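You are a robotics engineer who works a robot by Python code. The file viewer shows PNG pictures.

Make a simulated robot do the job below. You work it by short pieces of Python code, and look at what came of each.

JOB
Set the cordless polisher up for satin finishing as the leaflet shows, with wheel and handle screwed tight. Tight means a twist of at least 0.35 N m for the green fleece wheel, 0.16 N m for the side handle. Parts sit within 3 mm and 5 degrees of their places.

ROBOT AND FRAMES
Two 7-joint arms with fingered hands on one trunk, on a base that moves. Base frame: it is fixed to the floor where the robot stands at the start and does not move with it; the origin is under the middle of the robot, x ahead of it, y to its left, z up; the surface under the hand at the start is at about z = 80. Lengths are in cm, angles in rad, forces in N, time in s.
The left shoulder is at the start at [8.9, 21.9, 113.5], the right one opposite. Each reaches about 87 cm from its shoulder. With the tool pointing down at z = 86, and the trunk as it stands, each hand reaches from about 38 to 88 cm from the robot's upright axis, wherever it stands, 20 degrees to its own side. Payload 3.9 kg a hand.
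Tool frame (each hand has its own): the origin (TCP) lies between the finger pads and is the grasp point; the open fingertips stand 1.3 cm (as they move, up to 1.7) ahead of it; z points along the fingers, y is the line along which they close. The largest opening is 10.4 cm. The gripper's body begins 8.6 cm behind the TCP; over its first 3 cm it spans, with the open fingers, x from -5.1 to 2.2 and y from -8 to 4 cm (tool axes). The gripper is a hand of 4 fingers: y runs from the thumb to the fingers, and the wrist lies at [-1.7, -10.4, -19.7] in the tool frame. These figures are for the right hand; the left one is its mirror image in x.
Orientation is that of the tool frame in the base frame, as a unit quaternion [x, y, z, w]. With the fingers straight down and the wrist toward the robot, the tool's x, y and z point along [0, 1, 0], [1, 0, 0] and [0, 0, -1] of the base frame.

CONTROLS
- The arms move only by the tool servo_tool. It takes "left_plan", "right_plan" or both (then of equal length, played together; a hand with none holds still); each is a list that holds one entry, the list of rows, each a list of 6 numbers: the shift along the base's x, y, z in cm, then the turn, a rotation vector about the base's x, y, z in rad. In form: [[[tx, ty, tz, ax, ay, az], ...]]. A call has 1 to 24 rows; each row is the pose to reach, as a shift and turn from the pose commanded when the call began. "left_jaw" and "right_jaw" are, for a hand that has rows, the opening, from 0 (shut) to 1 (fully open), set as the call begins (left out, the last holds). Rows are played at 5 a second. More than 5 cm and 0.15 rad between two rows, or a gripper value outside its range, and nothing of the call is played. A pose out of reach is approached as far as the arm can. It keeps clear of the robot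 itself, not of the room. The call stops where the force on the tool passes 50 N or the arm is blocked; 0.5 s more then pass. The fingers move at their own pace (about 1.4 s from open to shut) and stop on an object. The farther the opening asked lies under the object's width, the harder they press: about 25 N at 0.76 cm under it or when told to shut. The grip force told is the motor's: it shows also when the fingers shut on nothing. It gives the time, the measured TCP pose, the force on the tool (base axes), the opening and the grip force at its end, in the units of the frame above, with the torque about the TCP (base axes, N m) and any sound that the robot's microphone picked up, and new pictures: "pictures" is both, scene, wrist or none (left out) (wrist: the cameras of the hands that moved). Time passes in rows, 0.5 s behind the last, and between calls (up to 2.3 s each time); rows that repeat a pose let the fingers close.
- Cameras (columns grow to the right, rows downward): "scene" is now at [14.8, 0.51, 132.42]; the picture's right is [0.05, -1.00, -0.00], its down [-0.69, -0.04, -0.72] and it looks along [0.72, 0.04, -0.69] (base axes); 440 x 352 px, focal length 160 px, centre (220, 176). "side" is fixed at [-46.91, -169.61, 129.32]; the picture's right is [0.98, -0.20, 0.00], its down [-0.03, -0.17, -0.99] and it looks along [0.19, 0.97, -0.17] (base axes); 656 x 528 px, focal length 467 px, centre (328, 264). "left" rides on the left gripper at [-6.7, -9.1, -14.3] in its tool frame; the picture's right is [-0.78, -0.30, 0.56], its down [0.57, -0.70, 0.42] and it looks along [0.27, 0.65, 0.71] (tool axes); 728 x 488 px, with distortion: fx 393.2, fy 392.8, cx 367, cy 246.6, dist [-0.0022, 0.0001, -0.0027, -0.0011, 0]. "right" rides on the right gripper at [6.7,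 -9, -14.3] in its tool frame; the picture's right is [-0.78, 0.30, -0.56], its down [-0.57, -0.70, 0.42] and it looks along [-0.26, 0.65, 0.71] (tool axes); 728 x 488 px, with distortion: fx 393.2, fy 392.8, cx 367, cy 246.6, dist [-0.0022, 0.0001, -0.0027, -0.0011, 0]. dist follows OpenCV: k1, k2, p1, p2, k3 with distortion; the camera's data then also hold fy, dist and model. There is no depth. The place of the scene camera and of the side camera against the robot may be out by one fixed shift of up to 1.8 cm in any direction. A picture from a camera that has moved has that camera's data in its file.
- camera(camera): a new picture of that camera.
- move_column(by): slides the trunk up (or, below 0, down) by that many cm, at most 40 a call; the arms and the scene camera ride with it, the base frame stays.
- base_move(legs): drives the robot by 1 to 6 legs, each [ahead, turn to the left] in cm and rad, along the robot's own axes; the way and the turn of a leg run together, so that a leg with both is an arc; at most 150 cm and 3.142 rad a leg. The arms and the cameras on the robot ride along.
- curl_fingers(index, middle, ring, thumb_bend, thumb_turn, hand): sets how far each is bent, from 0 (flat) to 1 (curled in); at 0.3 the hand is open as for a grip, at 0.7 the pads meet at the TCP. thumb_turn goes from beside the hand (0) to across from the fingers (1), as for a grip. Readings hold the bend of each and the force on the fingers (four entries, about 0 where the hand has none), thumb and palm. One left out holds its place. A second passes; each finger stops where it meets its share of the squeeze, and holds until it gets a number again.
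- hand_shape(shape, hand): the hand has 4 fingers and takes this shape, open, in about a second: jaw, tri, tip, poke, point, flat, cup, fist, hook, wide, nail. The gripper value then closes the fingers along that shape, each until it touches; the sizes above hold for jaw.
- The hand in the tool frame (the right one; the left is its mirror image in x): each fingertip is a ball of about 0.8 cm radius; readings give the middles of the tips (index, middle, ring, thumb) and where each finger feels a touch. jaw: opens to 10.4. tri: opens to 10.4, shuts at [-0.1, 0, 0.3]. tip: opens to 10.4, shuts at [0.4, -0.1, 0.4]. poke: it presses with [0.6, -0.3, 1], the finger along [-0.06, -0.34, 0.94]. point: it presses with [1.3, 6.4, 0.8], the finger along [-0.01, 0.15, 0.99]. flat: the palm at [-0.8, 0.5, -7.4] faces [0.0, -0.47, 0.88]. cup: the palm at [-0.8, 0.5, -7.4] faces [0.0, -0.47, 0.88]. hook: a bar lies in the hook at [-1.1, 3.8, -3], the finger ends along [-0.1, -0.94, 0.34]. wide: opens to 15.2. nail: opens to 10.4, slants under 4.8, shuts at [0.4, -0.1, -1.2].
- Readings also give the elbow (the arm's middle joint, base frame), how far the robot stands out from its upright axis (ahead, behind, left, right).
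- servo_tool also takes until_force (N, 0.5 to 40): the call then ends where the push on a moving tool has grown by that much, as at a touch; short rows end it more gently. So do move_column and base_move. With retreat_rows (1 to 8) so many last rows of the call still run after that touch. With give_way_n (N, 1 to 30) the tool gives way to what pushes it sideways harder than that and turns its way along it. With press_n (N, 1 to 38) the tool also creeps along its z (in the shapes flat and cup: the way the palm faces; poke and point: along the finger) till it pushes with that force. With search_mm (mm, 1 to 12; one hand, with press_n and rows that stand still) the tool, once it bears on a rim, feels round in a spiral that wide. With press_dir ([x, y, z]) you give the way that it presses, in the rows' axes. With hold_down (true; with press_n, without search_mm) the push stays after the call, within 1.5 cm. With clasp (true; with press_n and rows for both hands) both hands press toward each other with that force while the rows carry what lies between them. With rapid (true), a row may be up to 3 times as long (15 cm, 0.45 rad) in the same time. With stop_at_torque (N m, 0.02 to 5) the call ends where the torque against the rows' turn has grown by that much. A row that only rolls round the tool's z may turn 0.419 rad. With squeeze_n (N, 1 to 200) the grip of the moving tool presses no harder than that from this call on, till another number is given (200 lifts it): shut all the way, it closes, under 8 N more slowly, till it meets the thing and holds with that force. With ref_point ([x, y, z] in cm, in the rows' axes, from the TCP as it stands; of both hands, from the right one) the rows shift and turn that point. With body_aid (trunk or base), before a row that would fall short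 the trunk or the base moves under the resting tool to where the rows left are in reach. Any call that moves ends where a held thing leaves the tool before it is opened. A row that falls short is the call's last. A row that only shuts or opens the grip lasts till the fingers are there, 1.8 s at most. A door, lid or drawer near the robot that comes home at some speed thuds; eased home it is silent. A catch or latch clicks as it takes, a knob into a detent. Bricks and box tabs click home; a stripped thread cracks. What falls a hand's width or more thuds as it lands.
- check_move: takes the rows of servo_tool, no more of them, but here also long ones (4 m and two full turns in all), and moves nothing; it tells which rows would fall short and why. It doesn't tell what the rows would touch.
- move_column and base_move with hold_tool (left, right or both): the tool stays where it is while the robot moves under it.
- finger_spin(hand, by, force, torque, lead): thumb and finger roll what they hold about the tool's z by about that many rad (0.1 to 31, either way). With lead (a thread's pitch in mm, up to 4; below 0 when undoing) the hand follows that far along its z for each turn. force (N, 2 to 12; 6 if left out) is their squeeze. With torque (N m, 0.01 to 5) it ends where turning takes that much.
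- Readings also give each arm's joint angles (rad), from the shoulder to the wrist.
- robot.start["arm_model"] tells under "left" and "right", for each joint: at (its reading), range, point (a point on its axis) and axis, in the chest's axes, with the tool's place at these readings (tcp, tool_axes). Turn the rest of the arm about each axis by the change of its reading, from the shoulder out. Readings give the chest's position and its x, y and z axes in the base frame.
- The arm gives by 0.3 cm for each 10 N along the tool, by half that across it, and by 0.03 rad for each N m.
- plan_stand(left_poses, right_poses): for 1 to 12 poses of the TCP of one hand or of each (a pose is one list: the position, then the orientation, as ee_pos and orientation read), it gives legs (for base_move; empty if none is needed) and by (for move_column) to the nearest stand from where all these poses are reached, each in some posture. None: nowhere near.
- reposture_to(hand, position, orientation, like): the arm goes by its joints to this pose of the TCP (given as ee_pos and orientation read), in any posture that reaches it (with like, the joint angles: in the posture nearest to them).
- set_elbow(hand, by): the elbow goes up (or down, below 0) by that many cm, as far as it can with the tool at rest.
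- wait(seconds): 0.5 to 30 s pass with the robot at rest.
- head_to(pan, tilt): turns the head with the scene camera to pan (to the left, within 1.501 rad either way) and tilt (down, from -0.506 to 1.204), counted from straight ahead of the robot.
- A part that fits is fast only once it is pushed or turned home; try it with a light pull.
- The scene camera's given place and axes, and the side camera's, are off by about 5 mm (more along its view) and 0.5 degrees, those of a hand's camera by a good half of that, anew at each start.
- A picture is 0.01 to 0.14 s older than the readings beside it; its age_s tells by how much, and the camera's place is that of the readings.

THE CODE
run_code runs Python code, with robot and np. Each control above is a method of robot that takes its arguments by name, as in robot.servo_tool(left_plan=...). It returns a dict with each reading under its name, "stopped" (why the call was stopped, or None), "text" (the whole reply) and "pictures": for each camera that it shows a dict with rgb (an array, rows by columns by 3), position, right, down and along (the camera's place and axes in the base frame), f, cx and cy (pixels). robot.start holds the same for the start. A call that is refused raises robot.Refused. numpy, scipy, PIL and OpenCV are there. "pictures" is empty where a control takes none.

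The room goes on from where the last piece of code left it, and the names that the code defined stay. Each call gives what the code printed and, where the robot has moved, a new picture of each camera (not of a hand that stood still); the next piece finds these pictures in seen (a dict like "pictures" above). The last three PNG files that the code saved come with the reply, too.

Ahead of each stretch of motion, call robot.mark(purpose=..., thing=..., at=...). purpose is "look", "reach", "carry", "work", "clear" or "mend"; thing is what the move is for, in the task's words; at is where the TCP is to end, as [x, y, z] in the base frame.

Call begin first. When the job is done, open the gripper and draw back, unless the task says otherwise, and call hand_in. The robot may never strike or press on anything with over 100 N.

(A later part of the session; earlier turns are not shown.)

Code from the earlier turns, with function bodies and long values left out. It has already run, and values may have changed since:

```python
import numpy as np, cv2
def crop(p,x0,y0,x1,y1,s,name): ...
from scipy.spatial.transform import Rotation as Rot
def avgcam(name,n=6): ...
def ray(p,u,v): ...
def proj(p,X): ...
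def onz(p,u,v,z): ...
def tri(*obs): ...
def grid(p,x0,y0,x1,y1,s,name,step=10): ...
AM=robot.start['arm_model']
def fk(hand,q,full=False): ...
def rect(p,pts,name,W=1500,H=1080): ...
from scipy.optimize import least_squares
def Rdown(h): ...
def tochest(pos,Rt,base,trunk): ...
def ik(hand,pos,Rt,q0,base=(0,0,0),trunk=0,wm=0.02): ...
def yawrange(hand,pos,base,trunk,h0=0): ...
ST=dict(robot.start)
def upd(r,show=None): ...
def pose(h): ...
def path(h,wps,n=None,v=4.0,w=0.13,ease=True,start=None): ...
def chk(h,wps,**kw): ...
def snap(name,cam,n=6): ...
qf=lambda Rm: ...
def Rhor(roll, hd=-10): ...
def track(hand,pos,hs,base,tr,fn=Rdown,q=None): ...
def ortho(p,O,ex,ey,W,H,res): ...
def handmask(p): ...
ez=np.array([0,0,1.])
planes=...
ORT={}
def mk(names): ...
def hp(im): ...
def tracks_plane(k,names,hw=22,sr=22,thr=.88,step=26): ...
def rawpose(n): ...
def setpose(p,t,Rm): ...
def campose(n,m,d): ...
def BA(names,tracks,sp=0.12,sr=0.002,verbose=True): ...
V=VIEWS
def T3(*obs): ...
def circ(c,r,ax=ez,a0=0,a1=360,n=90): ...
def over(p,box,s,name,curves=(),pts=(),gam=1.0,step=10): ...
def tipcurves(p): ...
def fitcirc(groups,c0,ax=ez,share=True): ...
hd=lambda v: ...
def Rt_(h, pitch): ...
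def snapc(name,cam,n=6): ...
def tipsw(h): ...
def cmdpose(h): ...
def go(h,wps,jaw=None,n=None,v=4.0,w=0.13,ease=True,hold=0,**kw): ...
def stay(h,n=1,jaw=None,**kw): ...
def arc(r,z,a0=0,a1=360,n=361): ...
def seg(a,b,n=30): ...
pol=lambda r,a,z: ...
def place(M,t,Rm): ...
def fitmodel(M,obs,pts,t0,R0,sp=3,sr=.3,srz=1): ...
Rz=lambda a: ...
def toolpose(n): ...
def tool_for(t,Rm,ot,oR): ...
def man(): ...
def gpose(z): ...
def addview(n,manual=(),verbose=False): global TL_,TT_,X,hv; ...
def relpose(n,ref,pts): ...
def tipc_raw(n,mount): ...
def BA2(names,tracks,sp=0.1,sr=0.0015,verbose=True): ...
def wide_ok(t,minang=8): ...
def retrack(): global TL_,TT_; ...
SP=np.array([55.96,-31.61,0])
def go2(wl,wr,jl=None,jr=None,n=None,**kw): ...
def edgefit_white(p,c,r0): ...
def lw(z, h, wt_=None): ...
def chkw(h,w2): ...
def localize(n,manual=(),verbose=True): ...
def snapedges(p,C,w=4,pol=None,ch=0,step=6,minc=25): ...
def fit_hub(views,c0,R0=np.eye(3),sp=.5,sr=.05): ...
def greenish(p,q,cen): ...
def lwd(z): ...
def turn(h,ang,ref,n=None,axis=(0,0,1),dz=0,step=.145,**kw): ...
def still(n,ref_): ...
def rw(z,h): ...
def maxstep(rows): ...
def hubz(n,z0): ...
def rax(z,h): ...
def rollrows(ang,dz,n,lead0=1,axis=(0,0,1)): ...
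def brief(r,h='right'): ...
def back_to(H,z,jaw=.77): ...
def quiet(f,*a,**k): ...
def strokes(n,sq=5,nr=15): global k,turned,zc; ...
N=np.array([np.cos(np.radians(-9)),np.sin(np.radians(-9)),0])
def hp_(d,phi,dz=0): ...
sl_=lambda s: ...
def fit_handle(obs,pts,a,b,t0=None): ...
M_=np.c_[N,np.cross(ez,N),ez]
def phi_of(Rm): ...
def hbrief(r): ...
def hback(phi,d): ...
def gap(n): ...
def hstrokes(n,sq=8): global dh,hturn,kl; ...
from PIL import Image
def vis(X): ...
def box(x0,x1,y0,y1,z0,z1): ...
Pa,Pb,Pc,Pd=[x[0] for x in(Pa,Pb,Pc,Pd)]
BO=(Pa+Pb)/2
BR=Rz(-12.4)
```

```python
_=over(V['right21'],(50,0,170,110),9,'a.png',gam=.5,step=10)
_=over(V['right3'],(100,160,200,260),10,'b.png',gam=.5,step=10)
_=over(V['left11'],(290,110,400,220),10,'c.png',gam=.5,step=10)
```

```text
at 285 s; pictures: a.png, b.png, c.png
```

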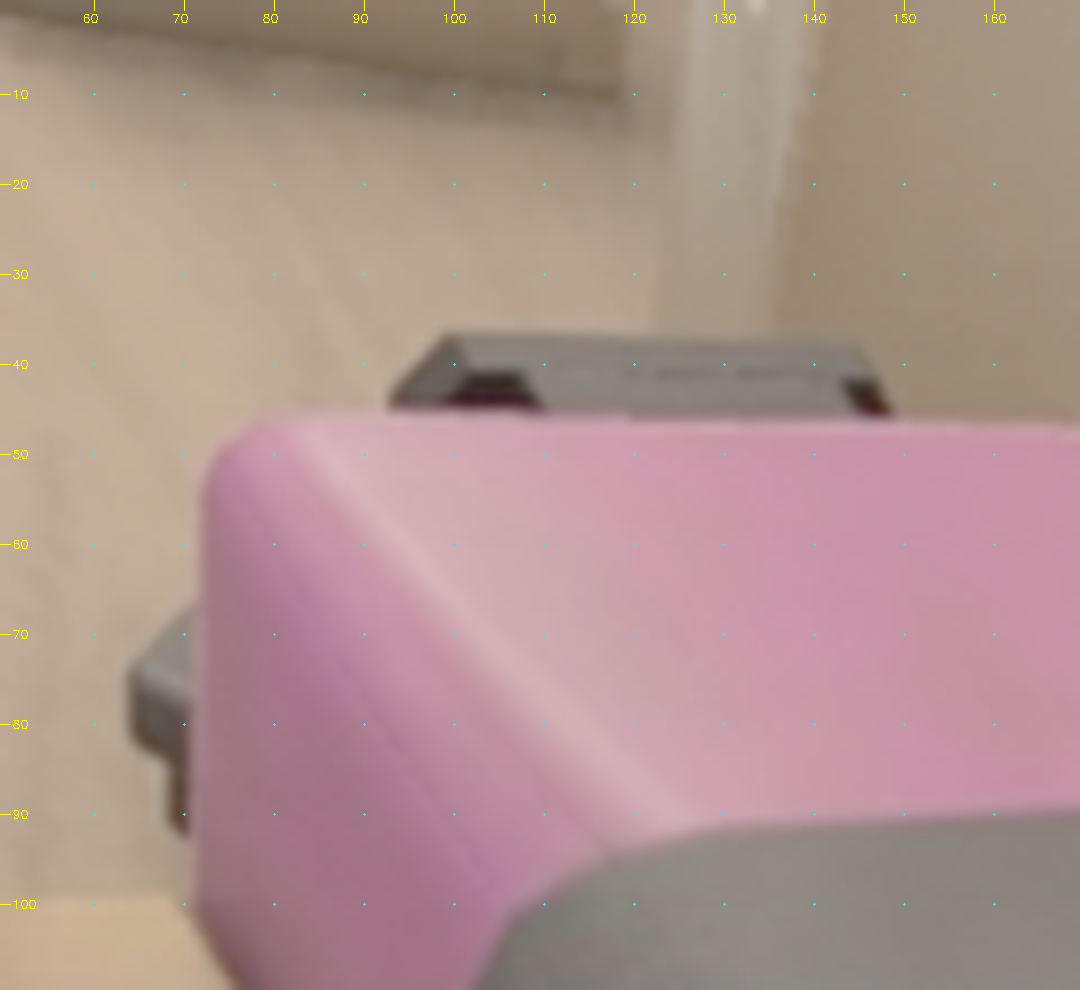

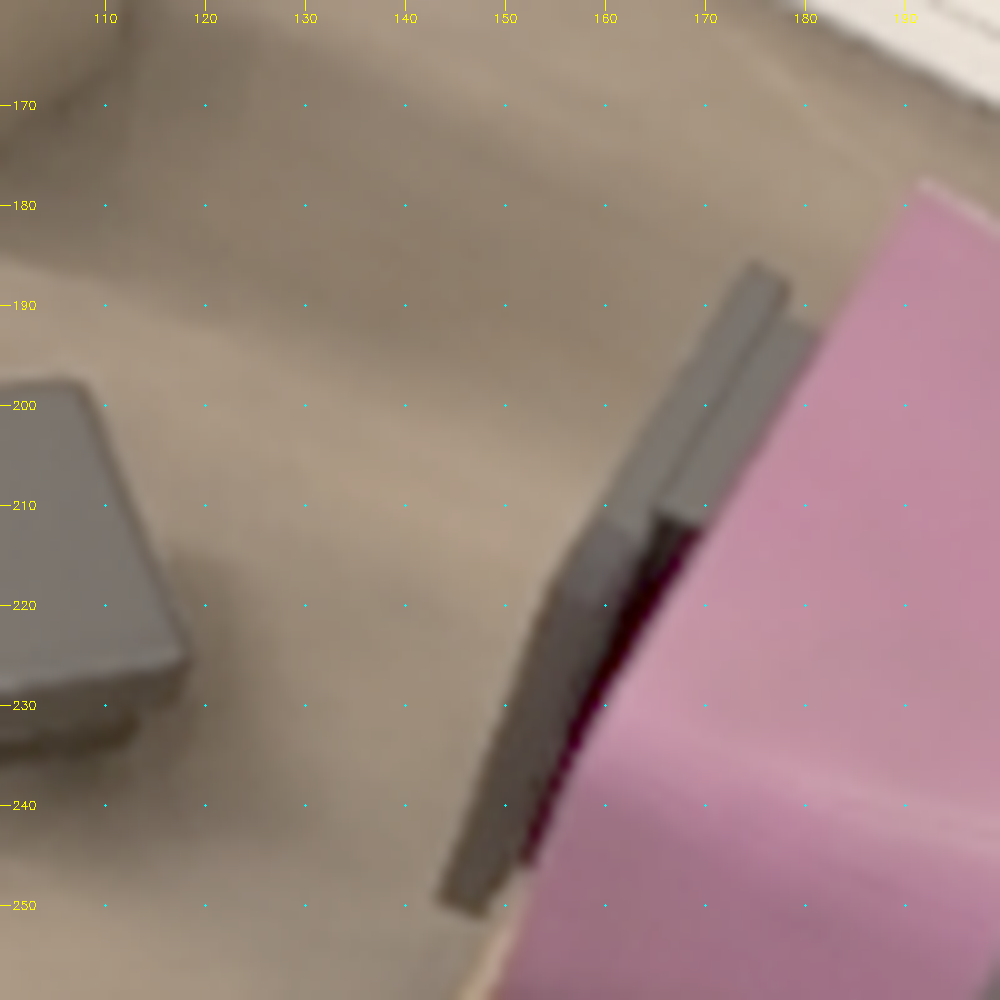

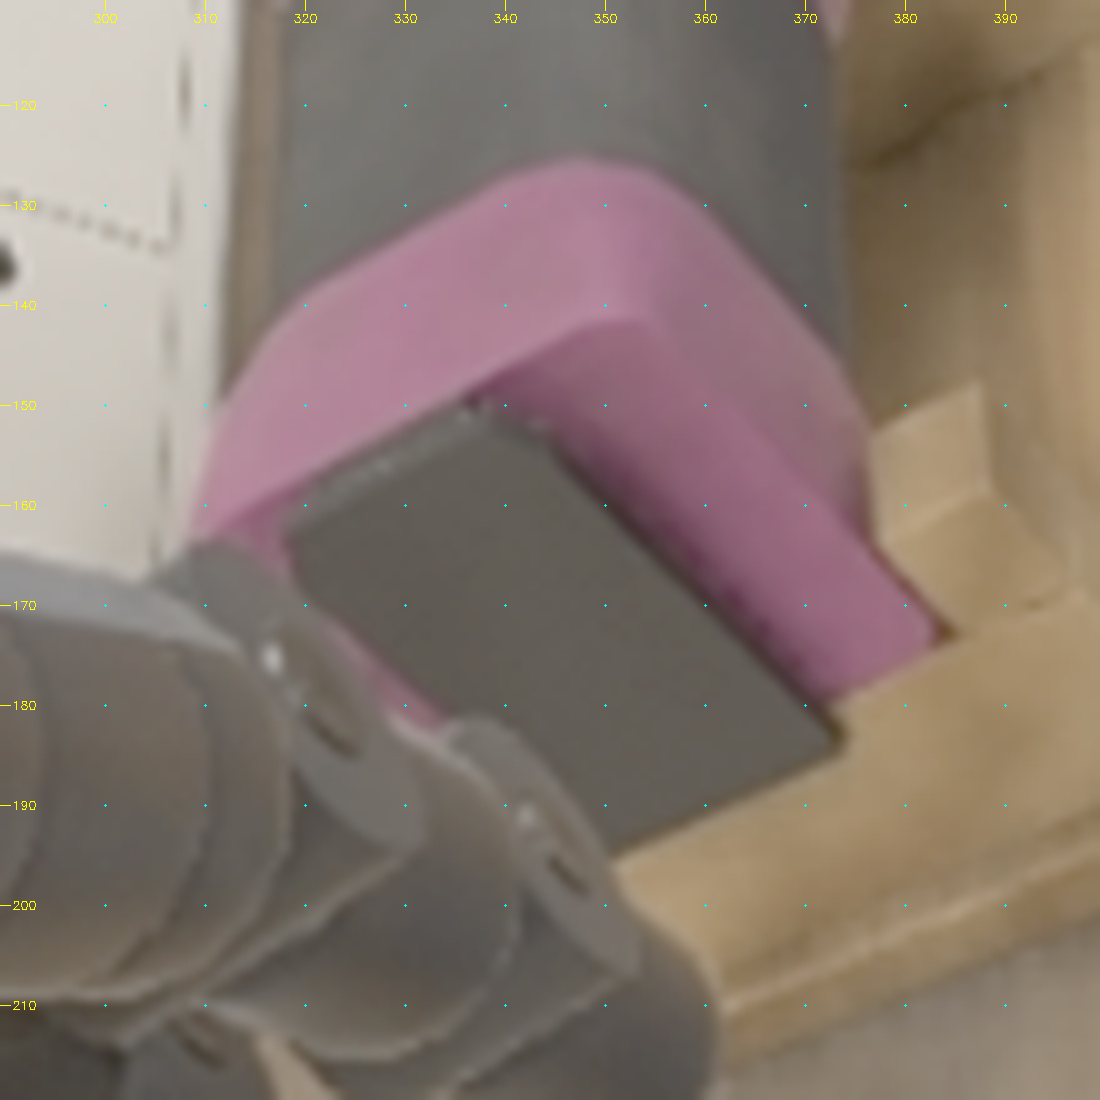

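```python
RO=np.array([59.3,-9.2,90.])
RP={}
for nm,o in dict(bot_near=[('right5',129,153.3),('right10',185.5,198.5),('left11',373.3,185.2),('right3',143,249.7)],
 bot_near_in=[('right5',135.3,150),('right10',191,197.5),('right3',147.7,251.5)],
 bot_far=[('right5',74,104.3),('right10',167.7,155.5)],
 sh_near=[('right5',157.5,63.3),('right10',209.5,145.5),('right3',154.8,218),('left11',343.8,153.5)],
 sh_near_in=[('right5',165.8,61.3),('right10',215.7,145.3),('right3',159.5,220)],
 top_near=[('right5',157.8,45),('right10',210.5,133.3),('right3',159.5,211),('right21',99,36.5)],
 top_near_in=[('right5',163.5,43),('right10',217.5,133),('right3',163.8,213),('right21',102,41)],
 top_far=[('right10',193.3,92.5),('right3',174.8,185.3),('right21',144.7,37.7),('left11',317.7,162.3)],
 top_far_in=[('right10',198.5,92.7),('right3',178.8,187.8),('right21',147.7,42)],
 neck_near=[('right10',215.3,128.3),('right5',158.5,38),('right3',164.8,210),('right21',107.7,41)],
 neck_far=[('right10',200,96.5),('right3',177.8,190.8),('right21',142.7,41.7)]).items():
    X,e=T3(*o);RP[nm]=X;print(nm,X,(M_.T@(X-RO)).round(2),e)
print(M_.T@(SP3-RO) if 'SP3' in globals() else M_.T@(np.r_[SP[:2],90]-RO))
```

```text
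bot_near [57.94 -9.4  84.39] [-1.31 -0.41 -5.61] [0.06, 0.02, 0.09, 0.03]
bot_near_in [57.84 -9.74 84.45] [-1.36 -0.76 -5.55] [0.02, 0.03, 0.01]
bot_far [61.02 -9.91 84.41] [ 1.81 -0.43 -5.59] [0.01, 0.01]
sh_near [57.87 -9.41 89.84] [-1.38 -0.43 -0.16] [0.07, 0.02, 0.02, 0.1]
sh_near_in [57.8  -9.73 89.82] [-1.4  -0.76 -0.18] [0.02, 0.02, 0.01]
top_near [58.16 -9.5  90.39] [-1.08 -0.47  0.39] [0.04, 0.05, 0.05, 0.02]
top_near_in [58.12 -9.83 90.4 ] [-1.07 -0.81  0.4 ] [0.02, 0.02, 0.02, 0.01]
top_far [60.69 -9.91 90.44] [ 1.48 -0.48  0.44] [0.02, 0.01, 0.02, 0.01]
top_far_in [ 60.69 -10.21  90.38] [ 1.53 -0.78  0.38] [0.01, 0.03, 0.04]
neck_near [58.39 -9.86 90.41] [-0.8  -0.79  0.41] [0.03, 0.05, 0.02, 0.03]
neck_far [ 60.41 -10.18  90.38] [ 1.25 -0.79  0.38] [0.04, 0.07, 0.03]
[  0.2068173  -22.65658683   0.        ]
at 285 s; pictures: none, as the robot has not moved
```

```python
RAIL=RO+M_@np.array([.21,-.45,.40])
def railM(yb=-.72):
    c=lambda *a:np.array(a,float)
    def poly(P):return np.vstack([seg(P[i],P[i+1]) for i in range(len(P)-1)])
    o=lambda y:[c(-1.59,y,-6),c(-1.59,y,-.57),c(-1.29,y,0),c(1.29,y,0),c(1.59,y,-.57),c(1.59,y,-6),c(-1.59,y,-6)]
    return dict(rear=poly(o(0)),front=poly(o(-.33)),neck=poly([c(-1.03,-.33,0),c(-1.03,yb,0),c(1.03,yb,0),c(1.03,-.33,0)]),
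       body=poly([c(-2.9,yb,-6),c(-2.9,yb,.9),c(2.9,yb,.9),c(2.9,yb,-6),c(-2.9,yb,-6)]))
RM=railM()
_=over(V['right10'],(150,60,260,225),6,'a.png',curves=place(RM,RAIL,M_),gam=.5,step=10)
_=over(V['right3'],(130,165,210,265),10,'b.png',curves=place(RM,RAIL,M_),gam=.5,step=10)
_=over(V['right36'],(190,240,330,310),8,'c.png',gam=.4,step=10)
```

```text
at 285 s; pictures: a.png, b.png, c.png
```

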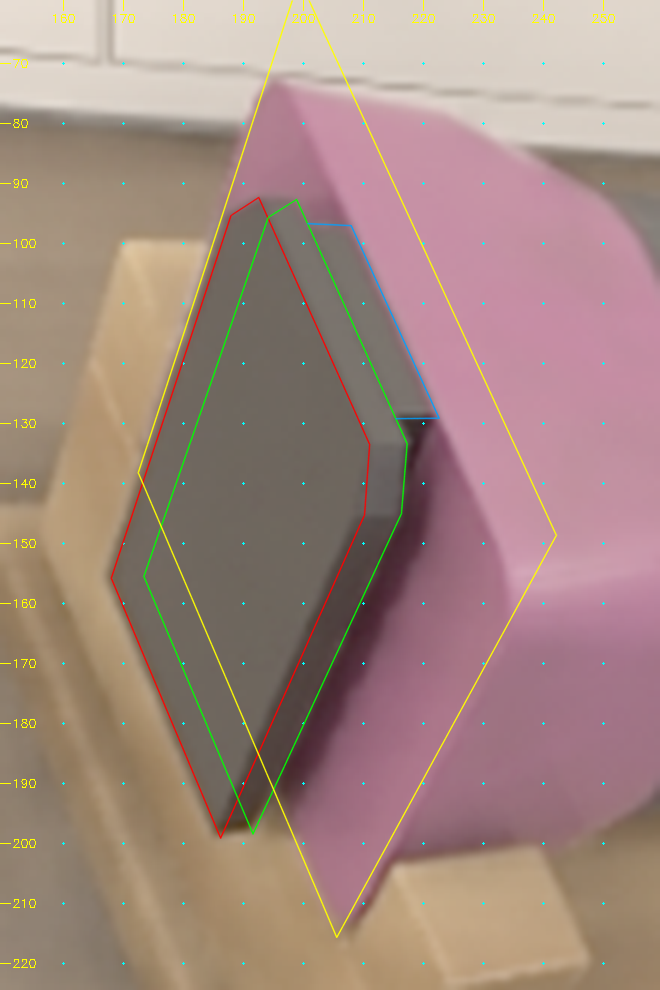

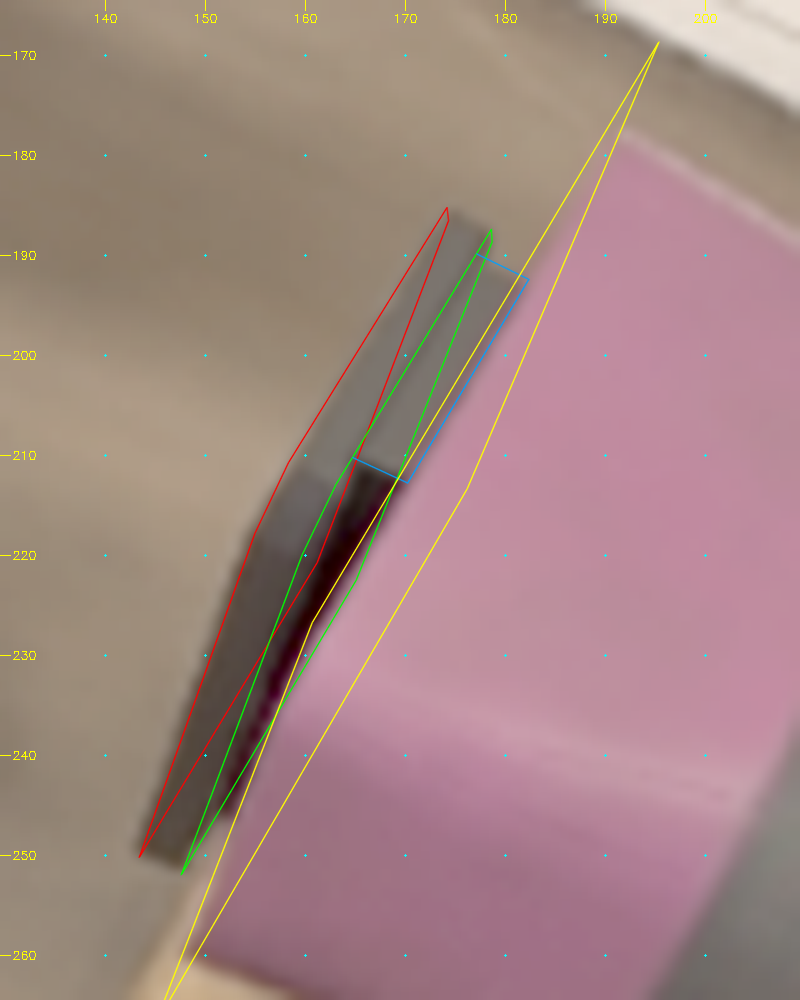

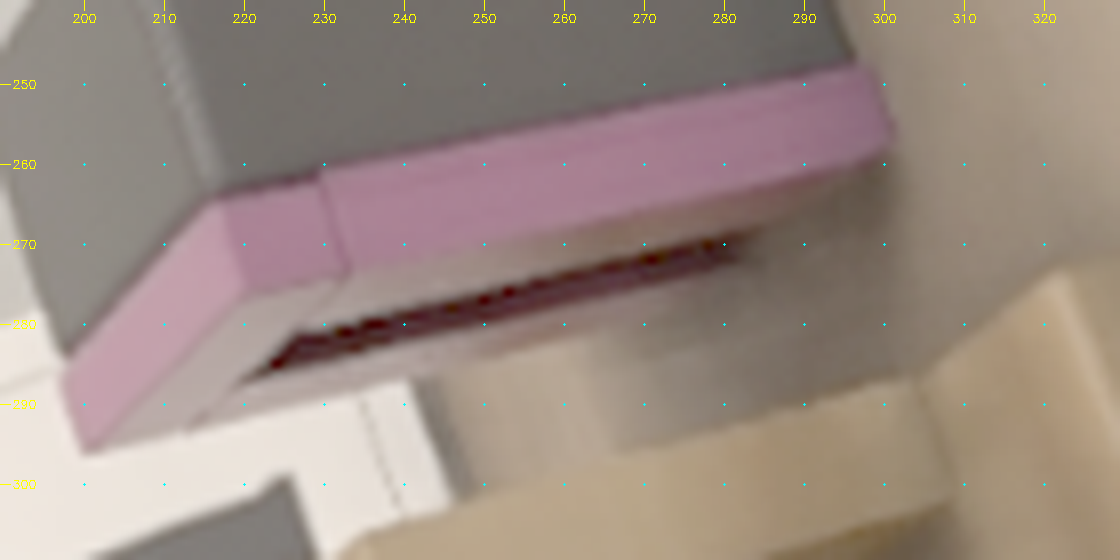

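```python
O,ex_,ey_,W,H,res=planes['leaf'];print(O,ex_,ey_,W,H,res)
best=[(n,ORT[n,'leaf'][1].mean()) for n in V if (n,'leaf') in ORT];print([(n,round(float(m),2)) for n,m in best])
a=ORT['right0','leaf'][0];print(a.shape,a.dtype)
def ortho(n,O,ex_,ey_,W,H,res):
    xs,ys=np.meshgrid(np.arange(W),np.arange(H));P=O+xs[...,None]*res*ex_+ys[...,None]*res*ey_
    uv=proj(V[n],P.reshape(-1,3)).reshape(H,W,2).astype(np.float32)
    return cv2.remap(V[n]['rgb'],uv[...,0],uv[...,1],cv2.INTER_CUBIC)
for nm,f in(('right3','a.png'),('right36','b.png'),('left10','c.png')):
    im=ortho(nm,O,ex_,ey_,int(W*1.5),int(H*1.5),res/1.5);Image.fromarray((255*(im/255.)**.8).astype('uint8')).save(f)
```

```text
[ 86.75239206  -7.26498086 106.25363184] [-0.15588035 -0.98777594  0.        ] [-0.49572091  0.07822943 -0.8649514 ] 860 610 0.05
[('left0', 99.57), ('right0', 194.18), ('left1', 149.43), ('right1', 193.86), ('right2', 193.96), ('left2', 91.05), ('right3', 154.46), ('left3', 95.06), ('right4', 64.35), ('right5', 1.61), ('right6', 0.0), ('right7', 0.0), ('right8', 0.0), ('right9', 0.0), ('right10', 67.27), ('right11', 13.01), ('right12', 12.5), ('right13', 12.73), ('right14', 13.04), ('right15', 138.93), ('left8', 110.35), ('right16', 138.67), ('left9', 110.87), ('left10', 13.44), ('left11', 169.87), ('right21', 120.36), ('right26', 120.94), ('right29', 121.62), ('right30', 120.16), ('right31', 120.98), ('right32', 0.0), ('right36', 99.99)]
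(610, 860, 3) uint8
at 285 s; pictures: a.png, b.png, c.png
```

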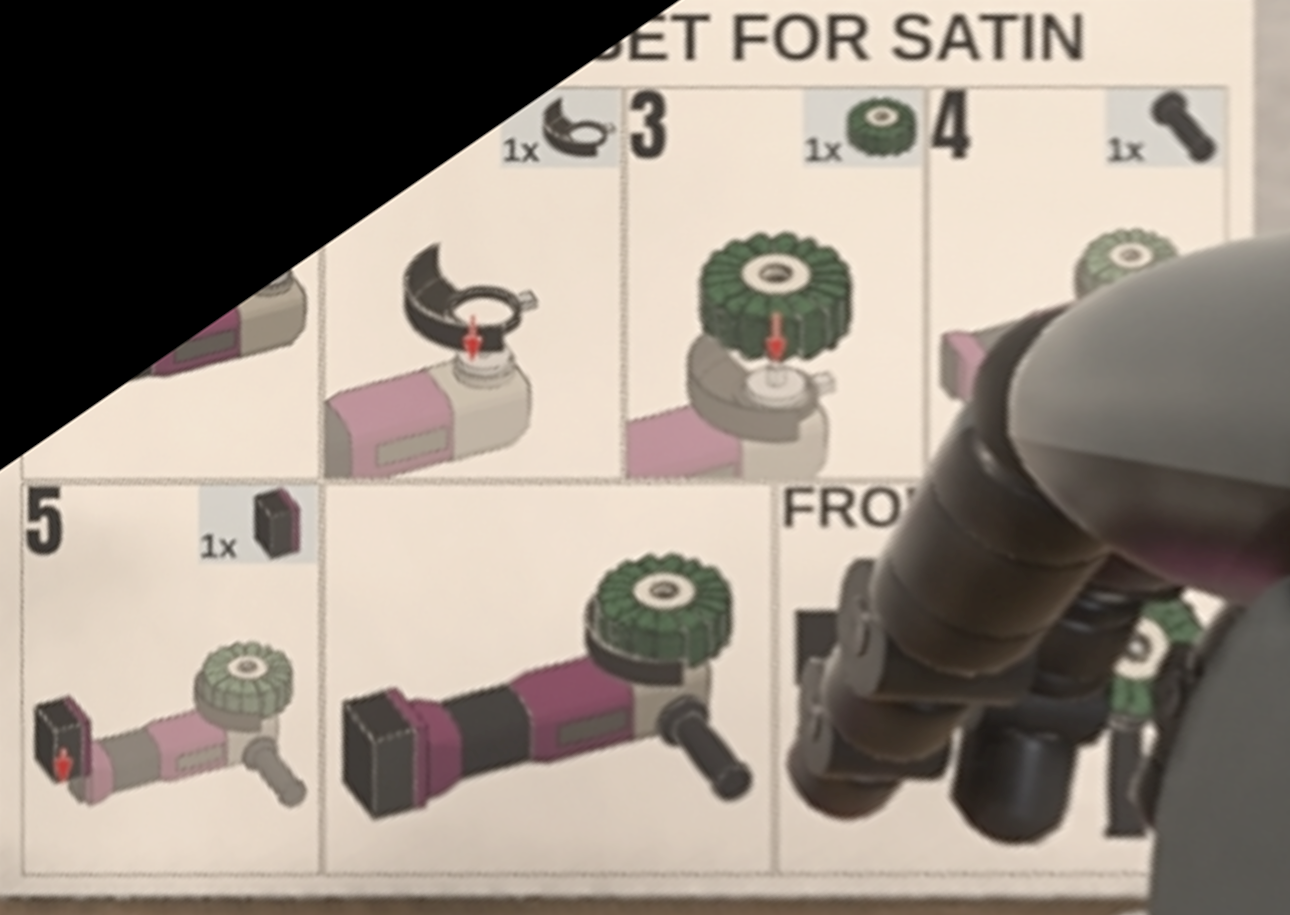

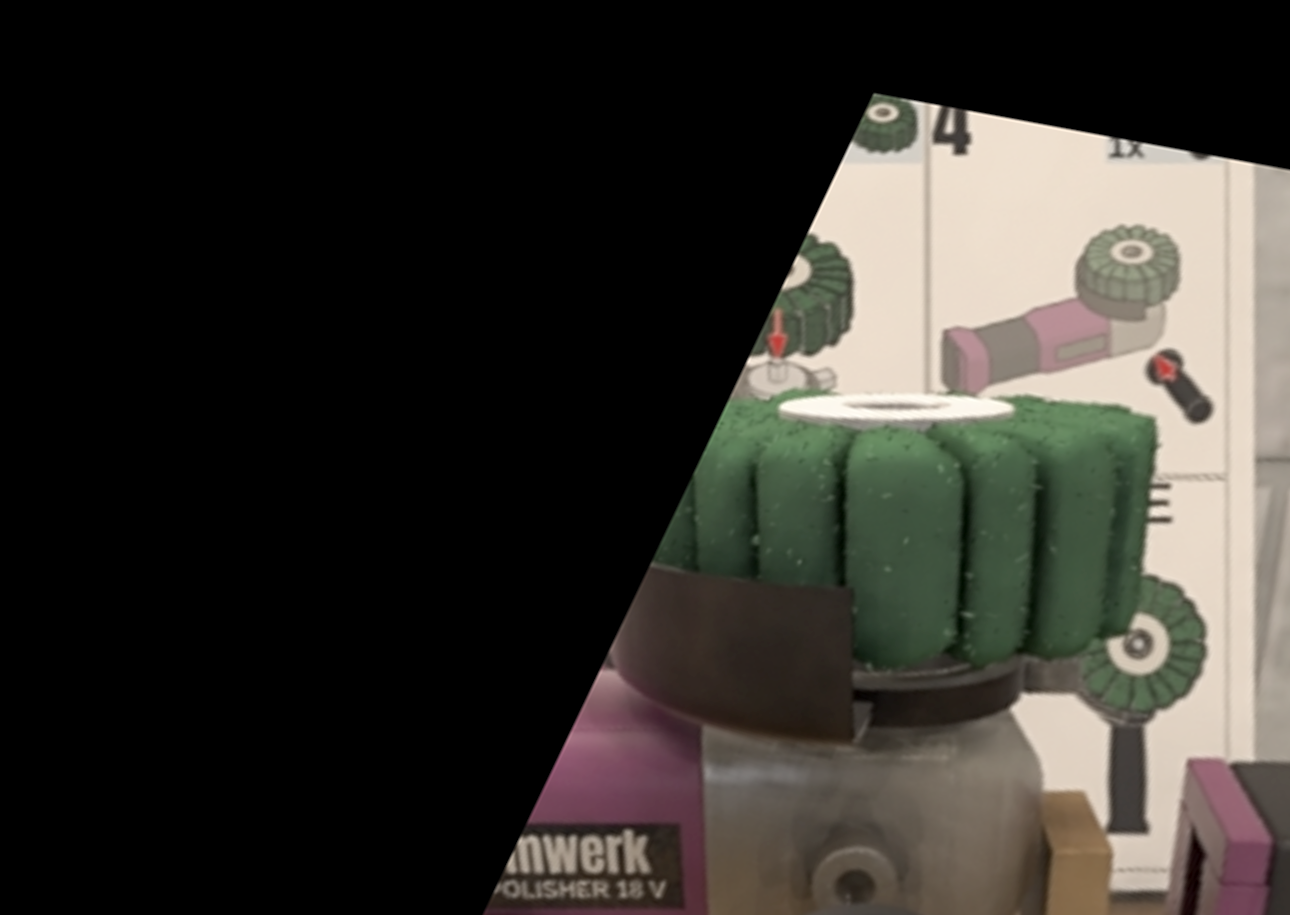

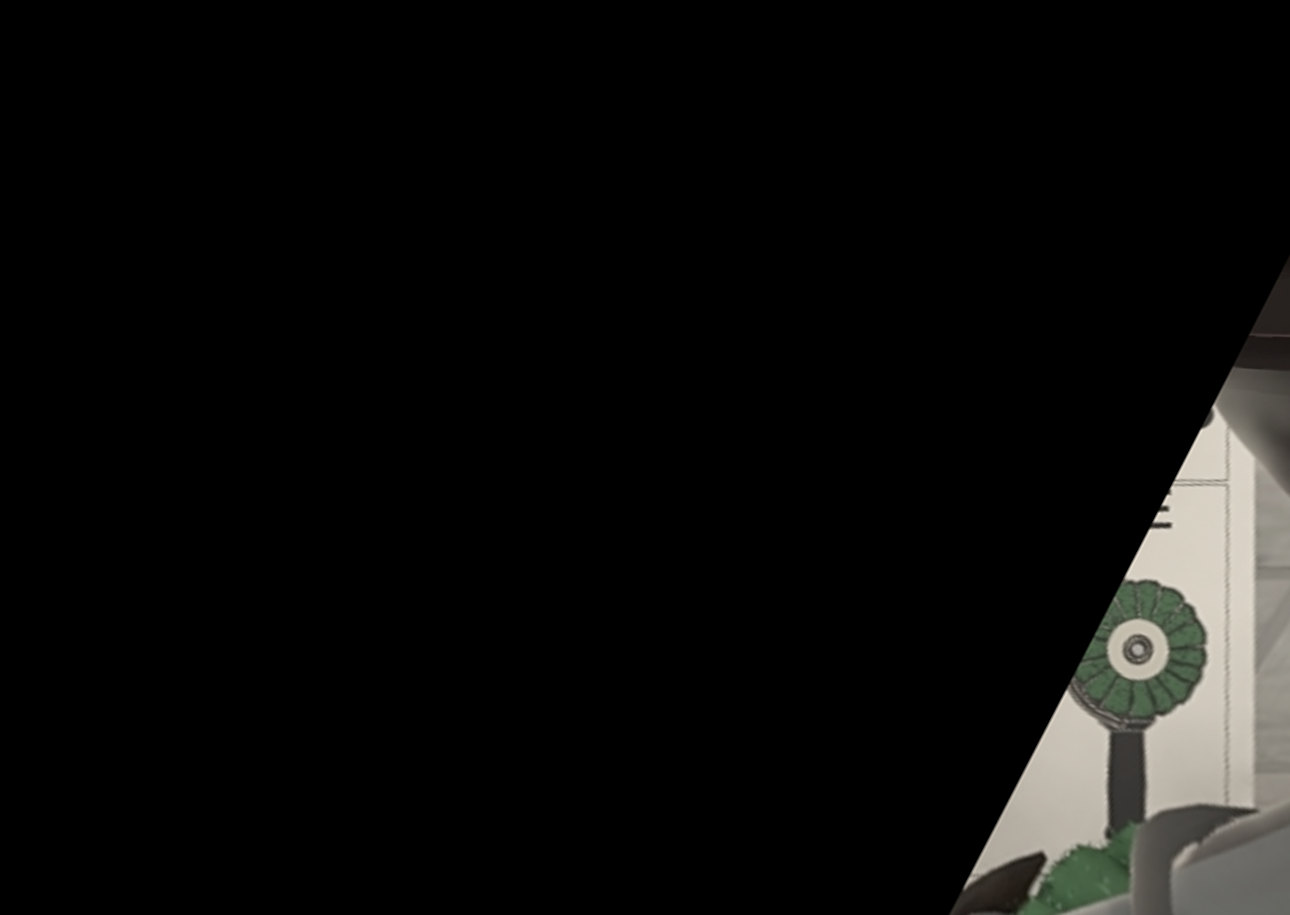

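```python
BO=np.array([56.02,-39.53,87.52]);BR=Rz(-12.4)
lean=10
def Rgrip(h):  # tool heading h, wrist leaning toward tool +x
    return Rdown(h)@Rot.from_rotvec([0,-np.radians(lean),0]).as_matrix()
RG=Rgrip(167.6);print(RG.round(2))
PG=BO+BR@np.array([0,-2.65,-2.0])-RG@np.array([0,0,.65]);print(PG)
p0,R0=cmdpose('right')
from scipy.spatial.transform import Slerp
sl=Slerp([0,1],Rot.from_matrix([R0,RG]));print(np.degrees((Rot.from_matrix(RG@R0.T)).magnitude()))
PRE=PG-RG[:,2]*9
wps=[(p0-N*3+ez*1.2,R0),(p0-N*4+ez*7,sl(.15).as_matrix()),(np.array([45,-35,99.]),sl(.55).as_matrix()),(np.array([52.5,-42.5,98.5]),sl(.9).as_matrix()),(PRE,RG)]
chkw('right',wps+[(PG,RG)])
```

```text
[[-0.21 -0.98  0.04]
 [-0.96  0.21  0.17]
 [-0.17  0.   -0.98]]
[ 55.42671392 -42.22841982  86.16012504]
96.64626597711906
[84, 99, 137, 162, 168, 168] right hand would fall short: row 4, 5, 6 (row 4: joint 2, 5 at its end (1 is at the shoulder); short by 8.0 cm and 0.454 rad; another posture of the arm reaches the last pose; with body_aid the robot looks for a place from which the rows are in reach)
at 285 s; pictures: scene, side
```

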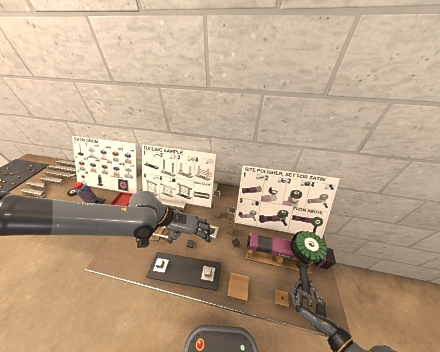

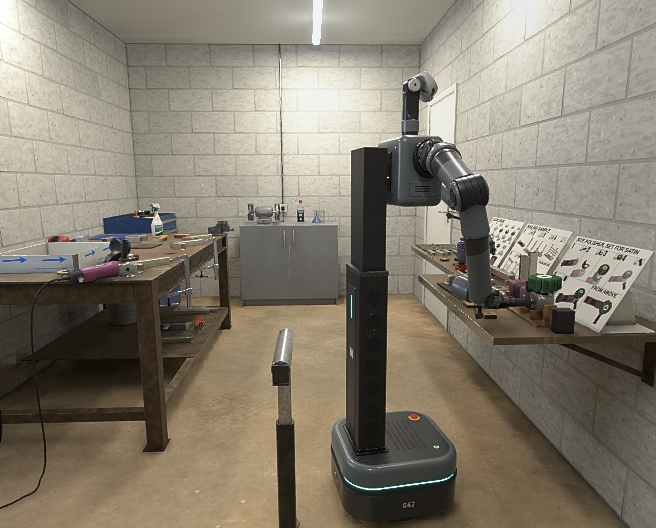

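```python
print(np.array(AM['right']['range']).round(2))
B_=(13.24,-.04,0);TR=136.13-112.25
RP_=Rgrip(-9);PP=RAIL+M_@np.array([0,2.65-.68,1.2-2.0])-RP_@np.array([0,0,.65]);print(PP)
q0=np.array(ST['right_joint angles'])
print(ik('right',*pose('right'),q0,B_,TR)[:3])
rng=np.random.default_rng(0);rg=np.array(AM['right']['range'])
def sols(pos,Rr,tr=TR,n=60):
    out=[]
    for i in range(n):
        q,e,m,Wp=ik('right',pos,Rr,rg[:,0]+rng.random(7)*(rg[:,1]-rg[:,0]),B_,tr)
        if e<.3 and not any(np.abs(q-o[0]).max()<.4 for o in out):out.append((q,m,Wp[3]))
    for o in out:print('  ',o[0].round(2),round(o[1],2),o[2].round())
    return out
print('pick');s1=sols(PG,RG)
print('place');s2=sols(PP,RP_)
print('alt pick');s3=sols(PG,Rdown(-12.4))
print('alt place');s4=sols(PP,Rdown(171))
```

```text
[[-1.15  2.97]
 [-0.4   2.57]
 [-2.57  2.57]
 [ 0.03  2.51]
 [-2.86  2.86]
 [-2.01  2.01]
 [-3.    3.  ]]
[59.7628519  -7.62008328 90.24012504]
(array([ 0.00368335,  1.292437  , -1.39653097,  1.64654937, -1.94102001,
       -0.94824132,  0.95301286]), np.float64(8.604051386479282e-05), np.float64(0.8667206267329302))
pick
   [ 0.85  1.07 -1.65  0.82 -1.01  1.47 -0.12] 0.54 [ 39. -44. 128.]
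   [ 0.57  1.05 -0.98  1.22  1.69 -1.64 -2.83] 0.17 [ 35. -45. 124.]
   [ 0.67  1.03 -1.21  0.79 -1.33  1.6  -0.08] 0.41 [ 37. -44. 125.]
   [ 1.14  0.03  2.07  1.22  1.51  1.65 -0.99] 0.35 [ 47. -21. 123.]
   [ 1.14  1.01 -2.31  0.88 -0.52  1.31 -0.25] 0.26 [ 42. -42. 131.]
   [ 1.04  0.04  1.88  0.79 -1.42 -1.73  2.54] 0.28 [ 46. -22. 121.]
place
   [-0.04  0.11 -0.75  1.74 -0.55 -1.36  0.89] 0.51 [ 21. -24. 107.]
   [ 1.55  0.5  -2.07  1.72 -2.35  1.15 -1.09] 0.5 [ 51. -25. 137.]
   [ 0.92  0.72 -1.72  1.92  0.25 -1.46  1.88] 0.55 [ 44. -36. 123.]
   [ 0.38  0.55 -1.19  1.84 -0.11 -1.51  1.4 ] 0.49 [ 33. -34. 113.]
   [-0.05  0.12 -0.46  1.92  2.73  1.37 -2.58] 0.13 [ 21. -25. 107.]
alt pick
   [-0.25  0.02  0.61  1.73 -2.65  0.98  2.58] 0.21 [ 15. -24. 108.]
   [-0.31  0.13  0.21  1.86  0.22 -0.95 -0.05] 0.53 [ 14. -26. 108.]
   [ 0.29  1.52 -1.37  1.79 -0.33 -0.45  2.13] 0.73 [ 25. -51. 133.]
   [-0.09  1.39 -0.58  1.73 -2.59  0.47 -2.1 ] 0.28 [ 21. -51. 129.]
   [ 0.86  1.52 -2.04  1.75 -0.53 -0.47  2.54] 0.46 [ 30. -50. 136.]
   [ 1.21 -0.29  2.18  1.79 -0.27 -1.12 -1.58] 0.11 [ 45. -12. 123.]
   [-0.41  0.85 -0.25  1.85  0.22 -0.67  0.79] 0.66 [ 12. -43. 118.]
alt place
   [ 1.05  0.48 -1.47  0.9  -1.28  1.55  0.69] 0.46 [ 47. -28. 124.]
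   [ 1.08  0.53 -1.41  1.31  1.85 -1.51 -2.09] 0.49 [ 48. -30. 126.]
   [ 1.29  0.48 -1.96  0.94 -0.82  1.36  0.6 ] 0.61 [ 50. -27. 129.]
at 285 s; pictures: none, as the robot has not moved
```

```python
def FK(q,h='right'):
    a,b,pts,axs=fk(h,q,True);c=np.array([B_[0],B_[1],112.25+TR]);return a+c,b,pts+c
W1=(p0-N*3.5+ez*1.5,R0);W2=(p0-N*4.5+ez*8,R0)
qa=ik('right',*W2,q0,B_,TR)[0];print(qa.round(2))
PRE=PG-RG[:,2]*10
for qs in([.85,1.07,-1.65,.82,-1.01,1.47,-.12],[.6,1.1,-1.2,1.,-1.4,1.6,-.1]):
    qb,e,m,_=ik('right',PRE,RG,qs,B_,TR);print(qb.round(2),e,m)
    for s in np.linspace(0,1,11):
        a,b,pts=FK(qa+(qb-qa)*s);print(round(s,1),a.round(1),'z',b[:,2].round(2),'y',b[:,1].round(2),'elb',pts[3].round())
```

```text
[-0.17  1.54 -1.31  1.98 -1.92 -0.99  0.84]
[ 0.96  1.33 -1.62  1.11 -1.04  1.57 -0.04] 4.439931005678265e-05 0.4352661986224782
0.0 [ 40.4 -28.1  95.5] z [ 0.99 -0.12 -0.05] y [ 0.09  0.89 -0.44] elb [ 19. -51. 132.]
0.1 [ 42.6 -30.4  90. ] z [ 0.98 -0.08 -0.18] y [-0.05  0.79 -0.61] elb [ 20. -51. 132.]
0.2 [ 44.5 -33.3  85.5] z [ 0.95 -0.07 -0.32] y [-0.19  0.67 -0.72] elb [ 22. -51. 131.]
0.3 [ 46.1 -36.5  82.3] z [ 0.89 -0.07 -0.46] y [-0.35  0.54 -0.77] elb [ 23. -51. 131.]
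0.4 [ 47.6 -39.5  80.4] z [ 0.8  -0.09 -0.59] y [-0.5   0.43 -0.75] elb [ 25. -51. 131.]
0.5 [ 48.9 -42.1  79.8] z [ 0.7  -0.1  -0.71] y [-0.64  0.35 -0.68] elb [ 27. -50. 131.]
0.6 [ 50.  -44.1  80.5] z [ 0.57 -0.1  -0.81] y [-0.76  0.3  -0.58] elb [ 29. -50. 131.]
0.7 [ 51.2 -45.2  82.6] z [ 0.44 -0.08 -0.89] y [-0.85  0.27 -0.44] elb [ 31. -49. 131.]
0.8 [ 52.4 -45.5  85.9] z [ 0.3  -0.03 -0.95] y [-0.92  0.26 -0.3 ] elb [ 33. -49. 132.]
0.9 [ 53.7 -45.   90.4] z [ 0.16  0.06 -0.99] y [-0.96  0.24 -0.15] elb [ 34. -48. 133.]
1.0 [ 55.1 -43.9  96. ] z [ 0.04  0.17 -0.98] y [-0.98  0.21 -0.  ] elb [ 36. -47. 134.]
[ 0.89  1.33 -1.49  1.1  -1.1   1.61 -0.02] 9.906072822844336e-05 0.4014313122610986
0.0 [ 40.4 -28.1  95.5] z [ 0.99 -0.12 -0.05] y [ 0.09  0.89 -0.44] elb [ 19. -51. 132.]
0.1 [ 42.7 -30.4  90.1] z [ 0.98 -0.08 -0.18] y [-0.05  0.79 -0.61] elb [ 20. -51. 132.]
0.2 [ 44.7 -33.3  85.7] z [ 0.95 -0.07 -0.31] y [-0.19  0.66 -0.72] elb [ 21. -51. 131.]
0.3 [ 46.6 -36.5  82.5] z [ 0.89 -0.07 -0.45] y [-0.34  0.54 -0.77] elb [ 23. -51. 131.]
0.4 [ 48.1 -39.6  80.6] z [ 0.81 -0.09 -0.58] y [-0.49  0.43 -0.76] elb [ 25. -51. 131.]
0.5 [ 49.5 -42.3  80. ] z [ 0.71 -0.1  -0.7 ] y [-0.63  0.35 -0.69] elb [ 27. -50. 130.]
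0.6 [ 50.6 -44.2  80.8] z [ 0.58 -0.11 -0.8 ] y [-0.75  0.3  -0.59] elb [ 28. -50. 131.]
0.7 [ 51.7 -45.3  82.8] z [ 0.45 -0.09 -0.89] y [-0.85  0.27 -0.45] elb [ 30. -49. 131.]
0.8 [ 52.8 -45.6  86.1] z [ 0.31 -0.03 -0.95] y [-0.92  0.26 -0.31] elb [ 32. -49. 132.]
0.9 [ 53.9 -45.   90.5] z [ 0.17  0.05 -0.98] y [-0.96  0.24 -0.15] elb [ 34. -48. 132.]
1.0 [ 55.1 -43.9  96. ] z [ 0.04  0.17 -0.98] y [-0.98  0.21 -0.  ] elb [ 36. -48. 133.]
at 285 s; pictures: none, as the robot has not moved
```

```python
from scipy.interpolate import PchipInterpolator
qb=ik('right',PRE,RG,[.85,1.07,-1.65,.82,-1.01,1.47,-.12],B_,TR)[0]
W1=(p0-N*3.5+ez*1.8,R0)
qa=ik('right',*W1,q0,B_,TR)[0]
cur=PchipInterpolator([0,.2,.5,.8,1],np.array([W1[0],[39.5,-30,93.5],[42,-37,97.5],[50,-44,98.5],PRE]))
def plan_way(n=16):
    out=[];ql=qa.copy()
    for s in np.linspace(0,1,n+1)[1:]:
        ql=qa+(qb-qa)*s
        f=lambda x:np.r_[(FK(np.r_[x,ql[4:]])[0]-cur(s))*3,(x-ql[:4])*np.array([1,2,1,1])]
        x=least_squares(f,ql[:4]).x;q=np.r_[x,ql[4:]];a,b,pts=FK(q);out.append((a,b,q,pts))
    return out
way=plan_way(12)
for a,b,q,pts in way:print(a.round(1),'z',b[:,2].round(2),'y',b[:,1].round(2),q.round(2),pts[3].round())
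wps=[W1]+[(a,b) for a,b,q,pts in way[:-1]]+[(PRE,RG)]
rows=path('right',wps,start=cmdpose('right'));print(len(rows),maxstep(rows))
print(robot.check_move(right_plan=[rows[:24]])['text'])
```

```text
[ 40.2 -28.7  91.2] z [ 0.98 -0.08 -0.21] y [-0.04  0.84 -0.54] [-0.11  1.54 -1.34  1.95 -1.87 -0.78  0.82] [ 19. -51. 132.]
[ 39.6 -29.6  92.9] z [ 0.94 -0.02 -0.34] y [-0.21  0.75 -0.63] [-0.03  1.73 -1.38  2.11 -1.8  -0.56  0.74] [ 21. -51. 138.]
[ 39.6 -30.8  94.3] z [ 0.89  0.01 -0.45] y [-0.36  0.63 -0.69] [ 0.12  1.87 -1.45  2.21 -1.72 -0.35  0.66] [ 21. -51. 142.]
[ 40.1 -32.7  95.7] z [ 0.84  0.01 -0.54] y [-0.47  0.52 -0.72] [ 0.25  1.98 -1.49  2.27 -1.64 -0.14  0.58] [ 21. -50. 145.]
[ 41.  -34.9  96.8] z [ 0.79 -0.   -0.62] y [-0.56  0.41 -0.72] [ 0.36  2.05 -1.49  2.29 -1.57  0.08  0.51] [ 20. -49. 147.]
[ 42.  -37.   97.5] z [ 0.72 -0.01 -0.69] y [-0.65  0.32 -0.69] [ 0.46  2.07 -1.48  2.26 -1.49  0.29  0.43] [ 20. -49. 148.]
[ 43.6 -39.3  97.9] z [ 0.65 -0.02 -0.76] y [-0.73  0.26 -0.63] [ 0.56  2.05 -1.48  2.18 -1.42  0.5   0.35] [ 20. -49. 147.]
[ 46.  -41.8  98.2] z [ 0.57 -0.03 -0.82] y [-0.8   0.22 -0.56] [ 0.66  1.98 -1.48  2.04 -1.34  0.72  0.27] [ 22. -50. 145.]
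[ 48.6 -43.6  98.5] z [ 0.47 -0.01 -0.88] y [-0.86  0.21 -0.46] [ 0.79  1.88 -1.52  1.87 -1.27  0.93  0.2 ] [ 24. -50. 143.]
[ 50.9 -44.   98.4] z [ 0.35  0.05 -0.94] y [-0.92  0.19 -0.33] [ 0.91  1.74 -1.58  1.68 -1.19  1.15  0.12] [ 27. -50. 141.]
[ 53.  -44.   97.5] z [ 0.19  0.1  -0.98] y [-0.97  0.18 -0.17] [ 0.98  1.55 -1.64  1.43 -1.11  1.36  0.04] [ 32. -49. 138.]
[ 55.1 -43.9  96. ] z [ 0.04  0.17 -0.98] y [-0.98  0.21 -0.  ] [ 0.96  1.33 -1.62  1.11 -1.04  1.57 -0.04] [ 36. -47. 134.]
18 (np.float64(3.82), np.float64(0.128))
every row is in reach
right fingertips at the last pose, as now bent (base frame): [[53.1, -44.2, 95.4], [54.0, -42.5, 95.8], [56.0, -42.2, 102.8], [57.0, -44.3, 95.7]]
at 285 s; pictures: scene, side
```

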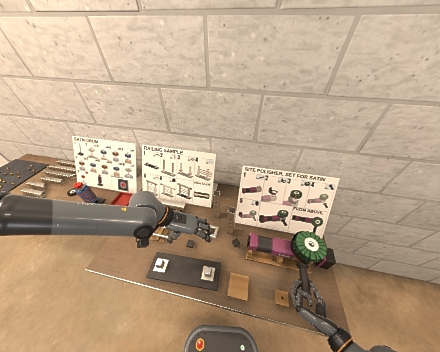

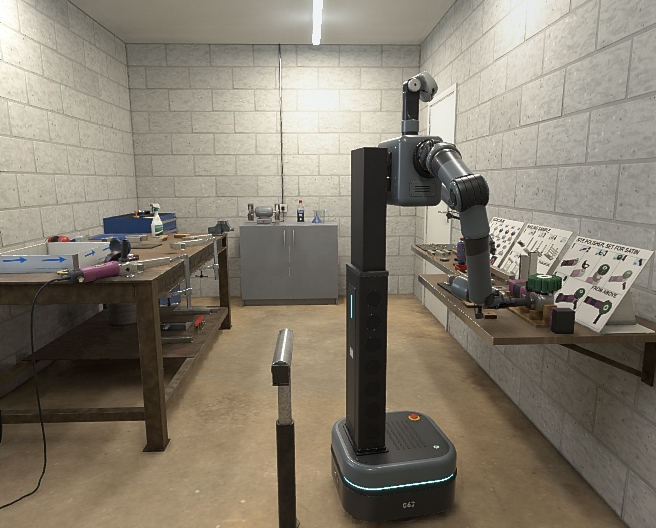

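```python
PH=PP+ez*7.5
def carry_wps(pg,ph,h0=167.6,h1=-9):
    P=[pg+[0,-.3,5],np.array([53.5,-41.5,101]),np.array([50,-33,105.]),np.array([50,-22,103.5]),np.array([55,-11,100.5]),ph]
    H=[h0,h0-15,h0-55,h0-105,h1+20,h1]
    return [(p,Rgrip(h)) for p,h in zip(P,H)]
cw=carry_wps(PG,PH)
chkw('right',wps+[(PG,RG)]+cw+[(PP,RP_)])
q=qb
for a,b in [(PG,RG)]+cw+[(PP,RP_)]:
    q,e,m,Wp=ik('right',a,b,q,B_,TR);print(a.round(1),round(hd(b[:,1])),q.round(2),round(e,2),round(m,2),Wp[3].round(),Wp[5].round())
```

```text
[84, 93, 106, 119, 132, 144, 154, 161, 165, 167, 168, 169, 168, 168, 168, 153, 113, 63, 11, -9, -9] right hand would fall short: row 8, 9, 10, 11, 12, 13, 14, 15, 16, 17, 18, 19, 20, 21 (row 8: joint 2 at its end (1 is at the shoulder); short by 2.6 cm and 0.105 rad; another posture of the arm reaches the last pose; with body_aid the robot looks for a place from which the rows are in reach)
[ 55.4 -42.2  86.2] 168 [ 0.82  1.07 -1.58  0.82 -1.06  1.49 -0.11] 0.0 0.52 [ 38. -44. 127.] [ 65. -46. 106.]
[ 55.4 -42.5  91.2] 168 [ 0.88  1.21 -1.56  0.99 -1.07  1.53 -0.05] 0.0 0.48 [ 37. -46. 131.] [ 65. -46. 111.]
[ 53.5 -41.5 101. ] 153 [ 0.9   1.52 -1.49  1.35 -0.94  1.53  0.25] 0.0 0.48 [ 32. -49. 137.] [ 62. -48. 121.]
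[ 50. -33. 105.] 113 [ 0.61  1.85 -1.26  1.9  -0.66  1.02  0.83] 0.0 0.62 [ 24. -50. 143.] [ 52. -43. 125.]
[ 50.  -22.  103.5] 63 [ 0.62  1.85 -1.26  2.28 -1.37  0.26  2.33] 0.0 0.23 [ 24. -50. 143.] [ 44. -30. 123.]
[ 55.  -11.  100.5] 11 [-0.28  0.17 -0.27  2.39 -2.86  1.42  3.  ] 18.72 0.0 [ 15. -26. 108.] [ 43. -12. 123.]
[59.8 -7.6 97.7] -9 [-0.31 -0.11 -0.34  2.35 -2.86  1.37  3.  ] 41.21 0.0 [ 14. -18. 108.] [ 43.  -9. 125.]
[59.8 -7.6 90.2] -9 [-0.43 -0.31 -0.25  2.19 -2.86  1.12  3.  ] 41.54 0.0 [ 12. -12. 110.] [ 45. -10. 119.]
at 285 s; pictures: scene, side
```

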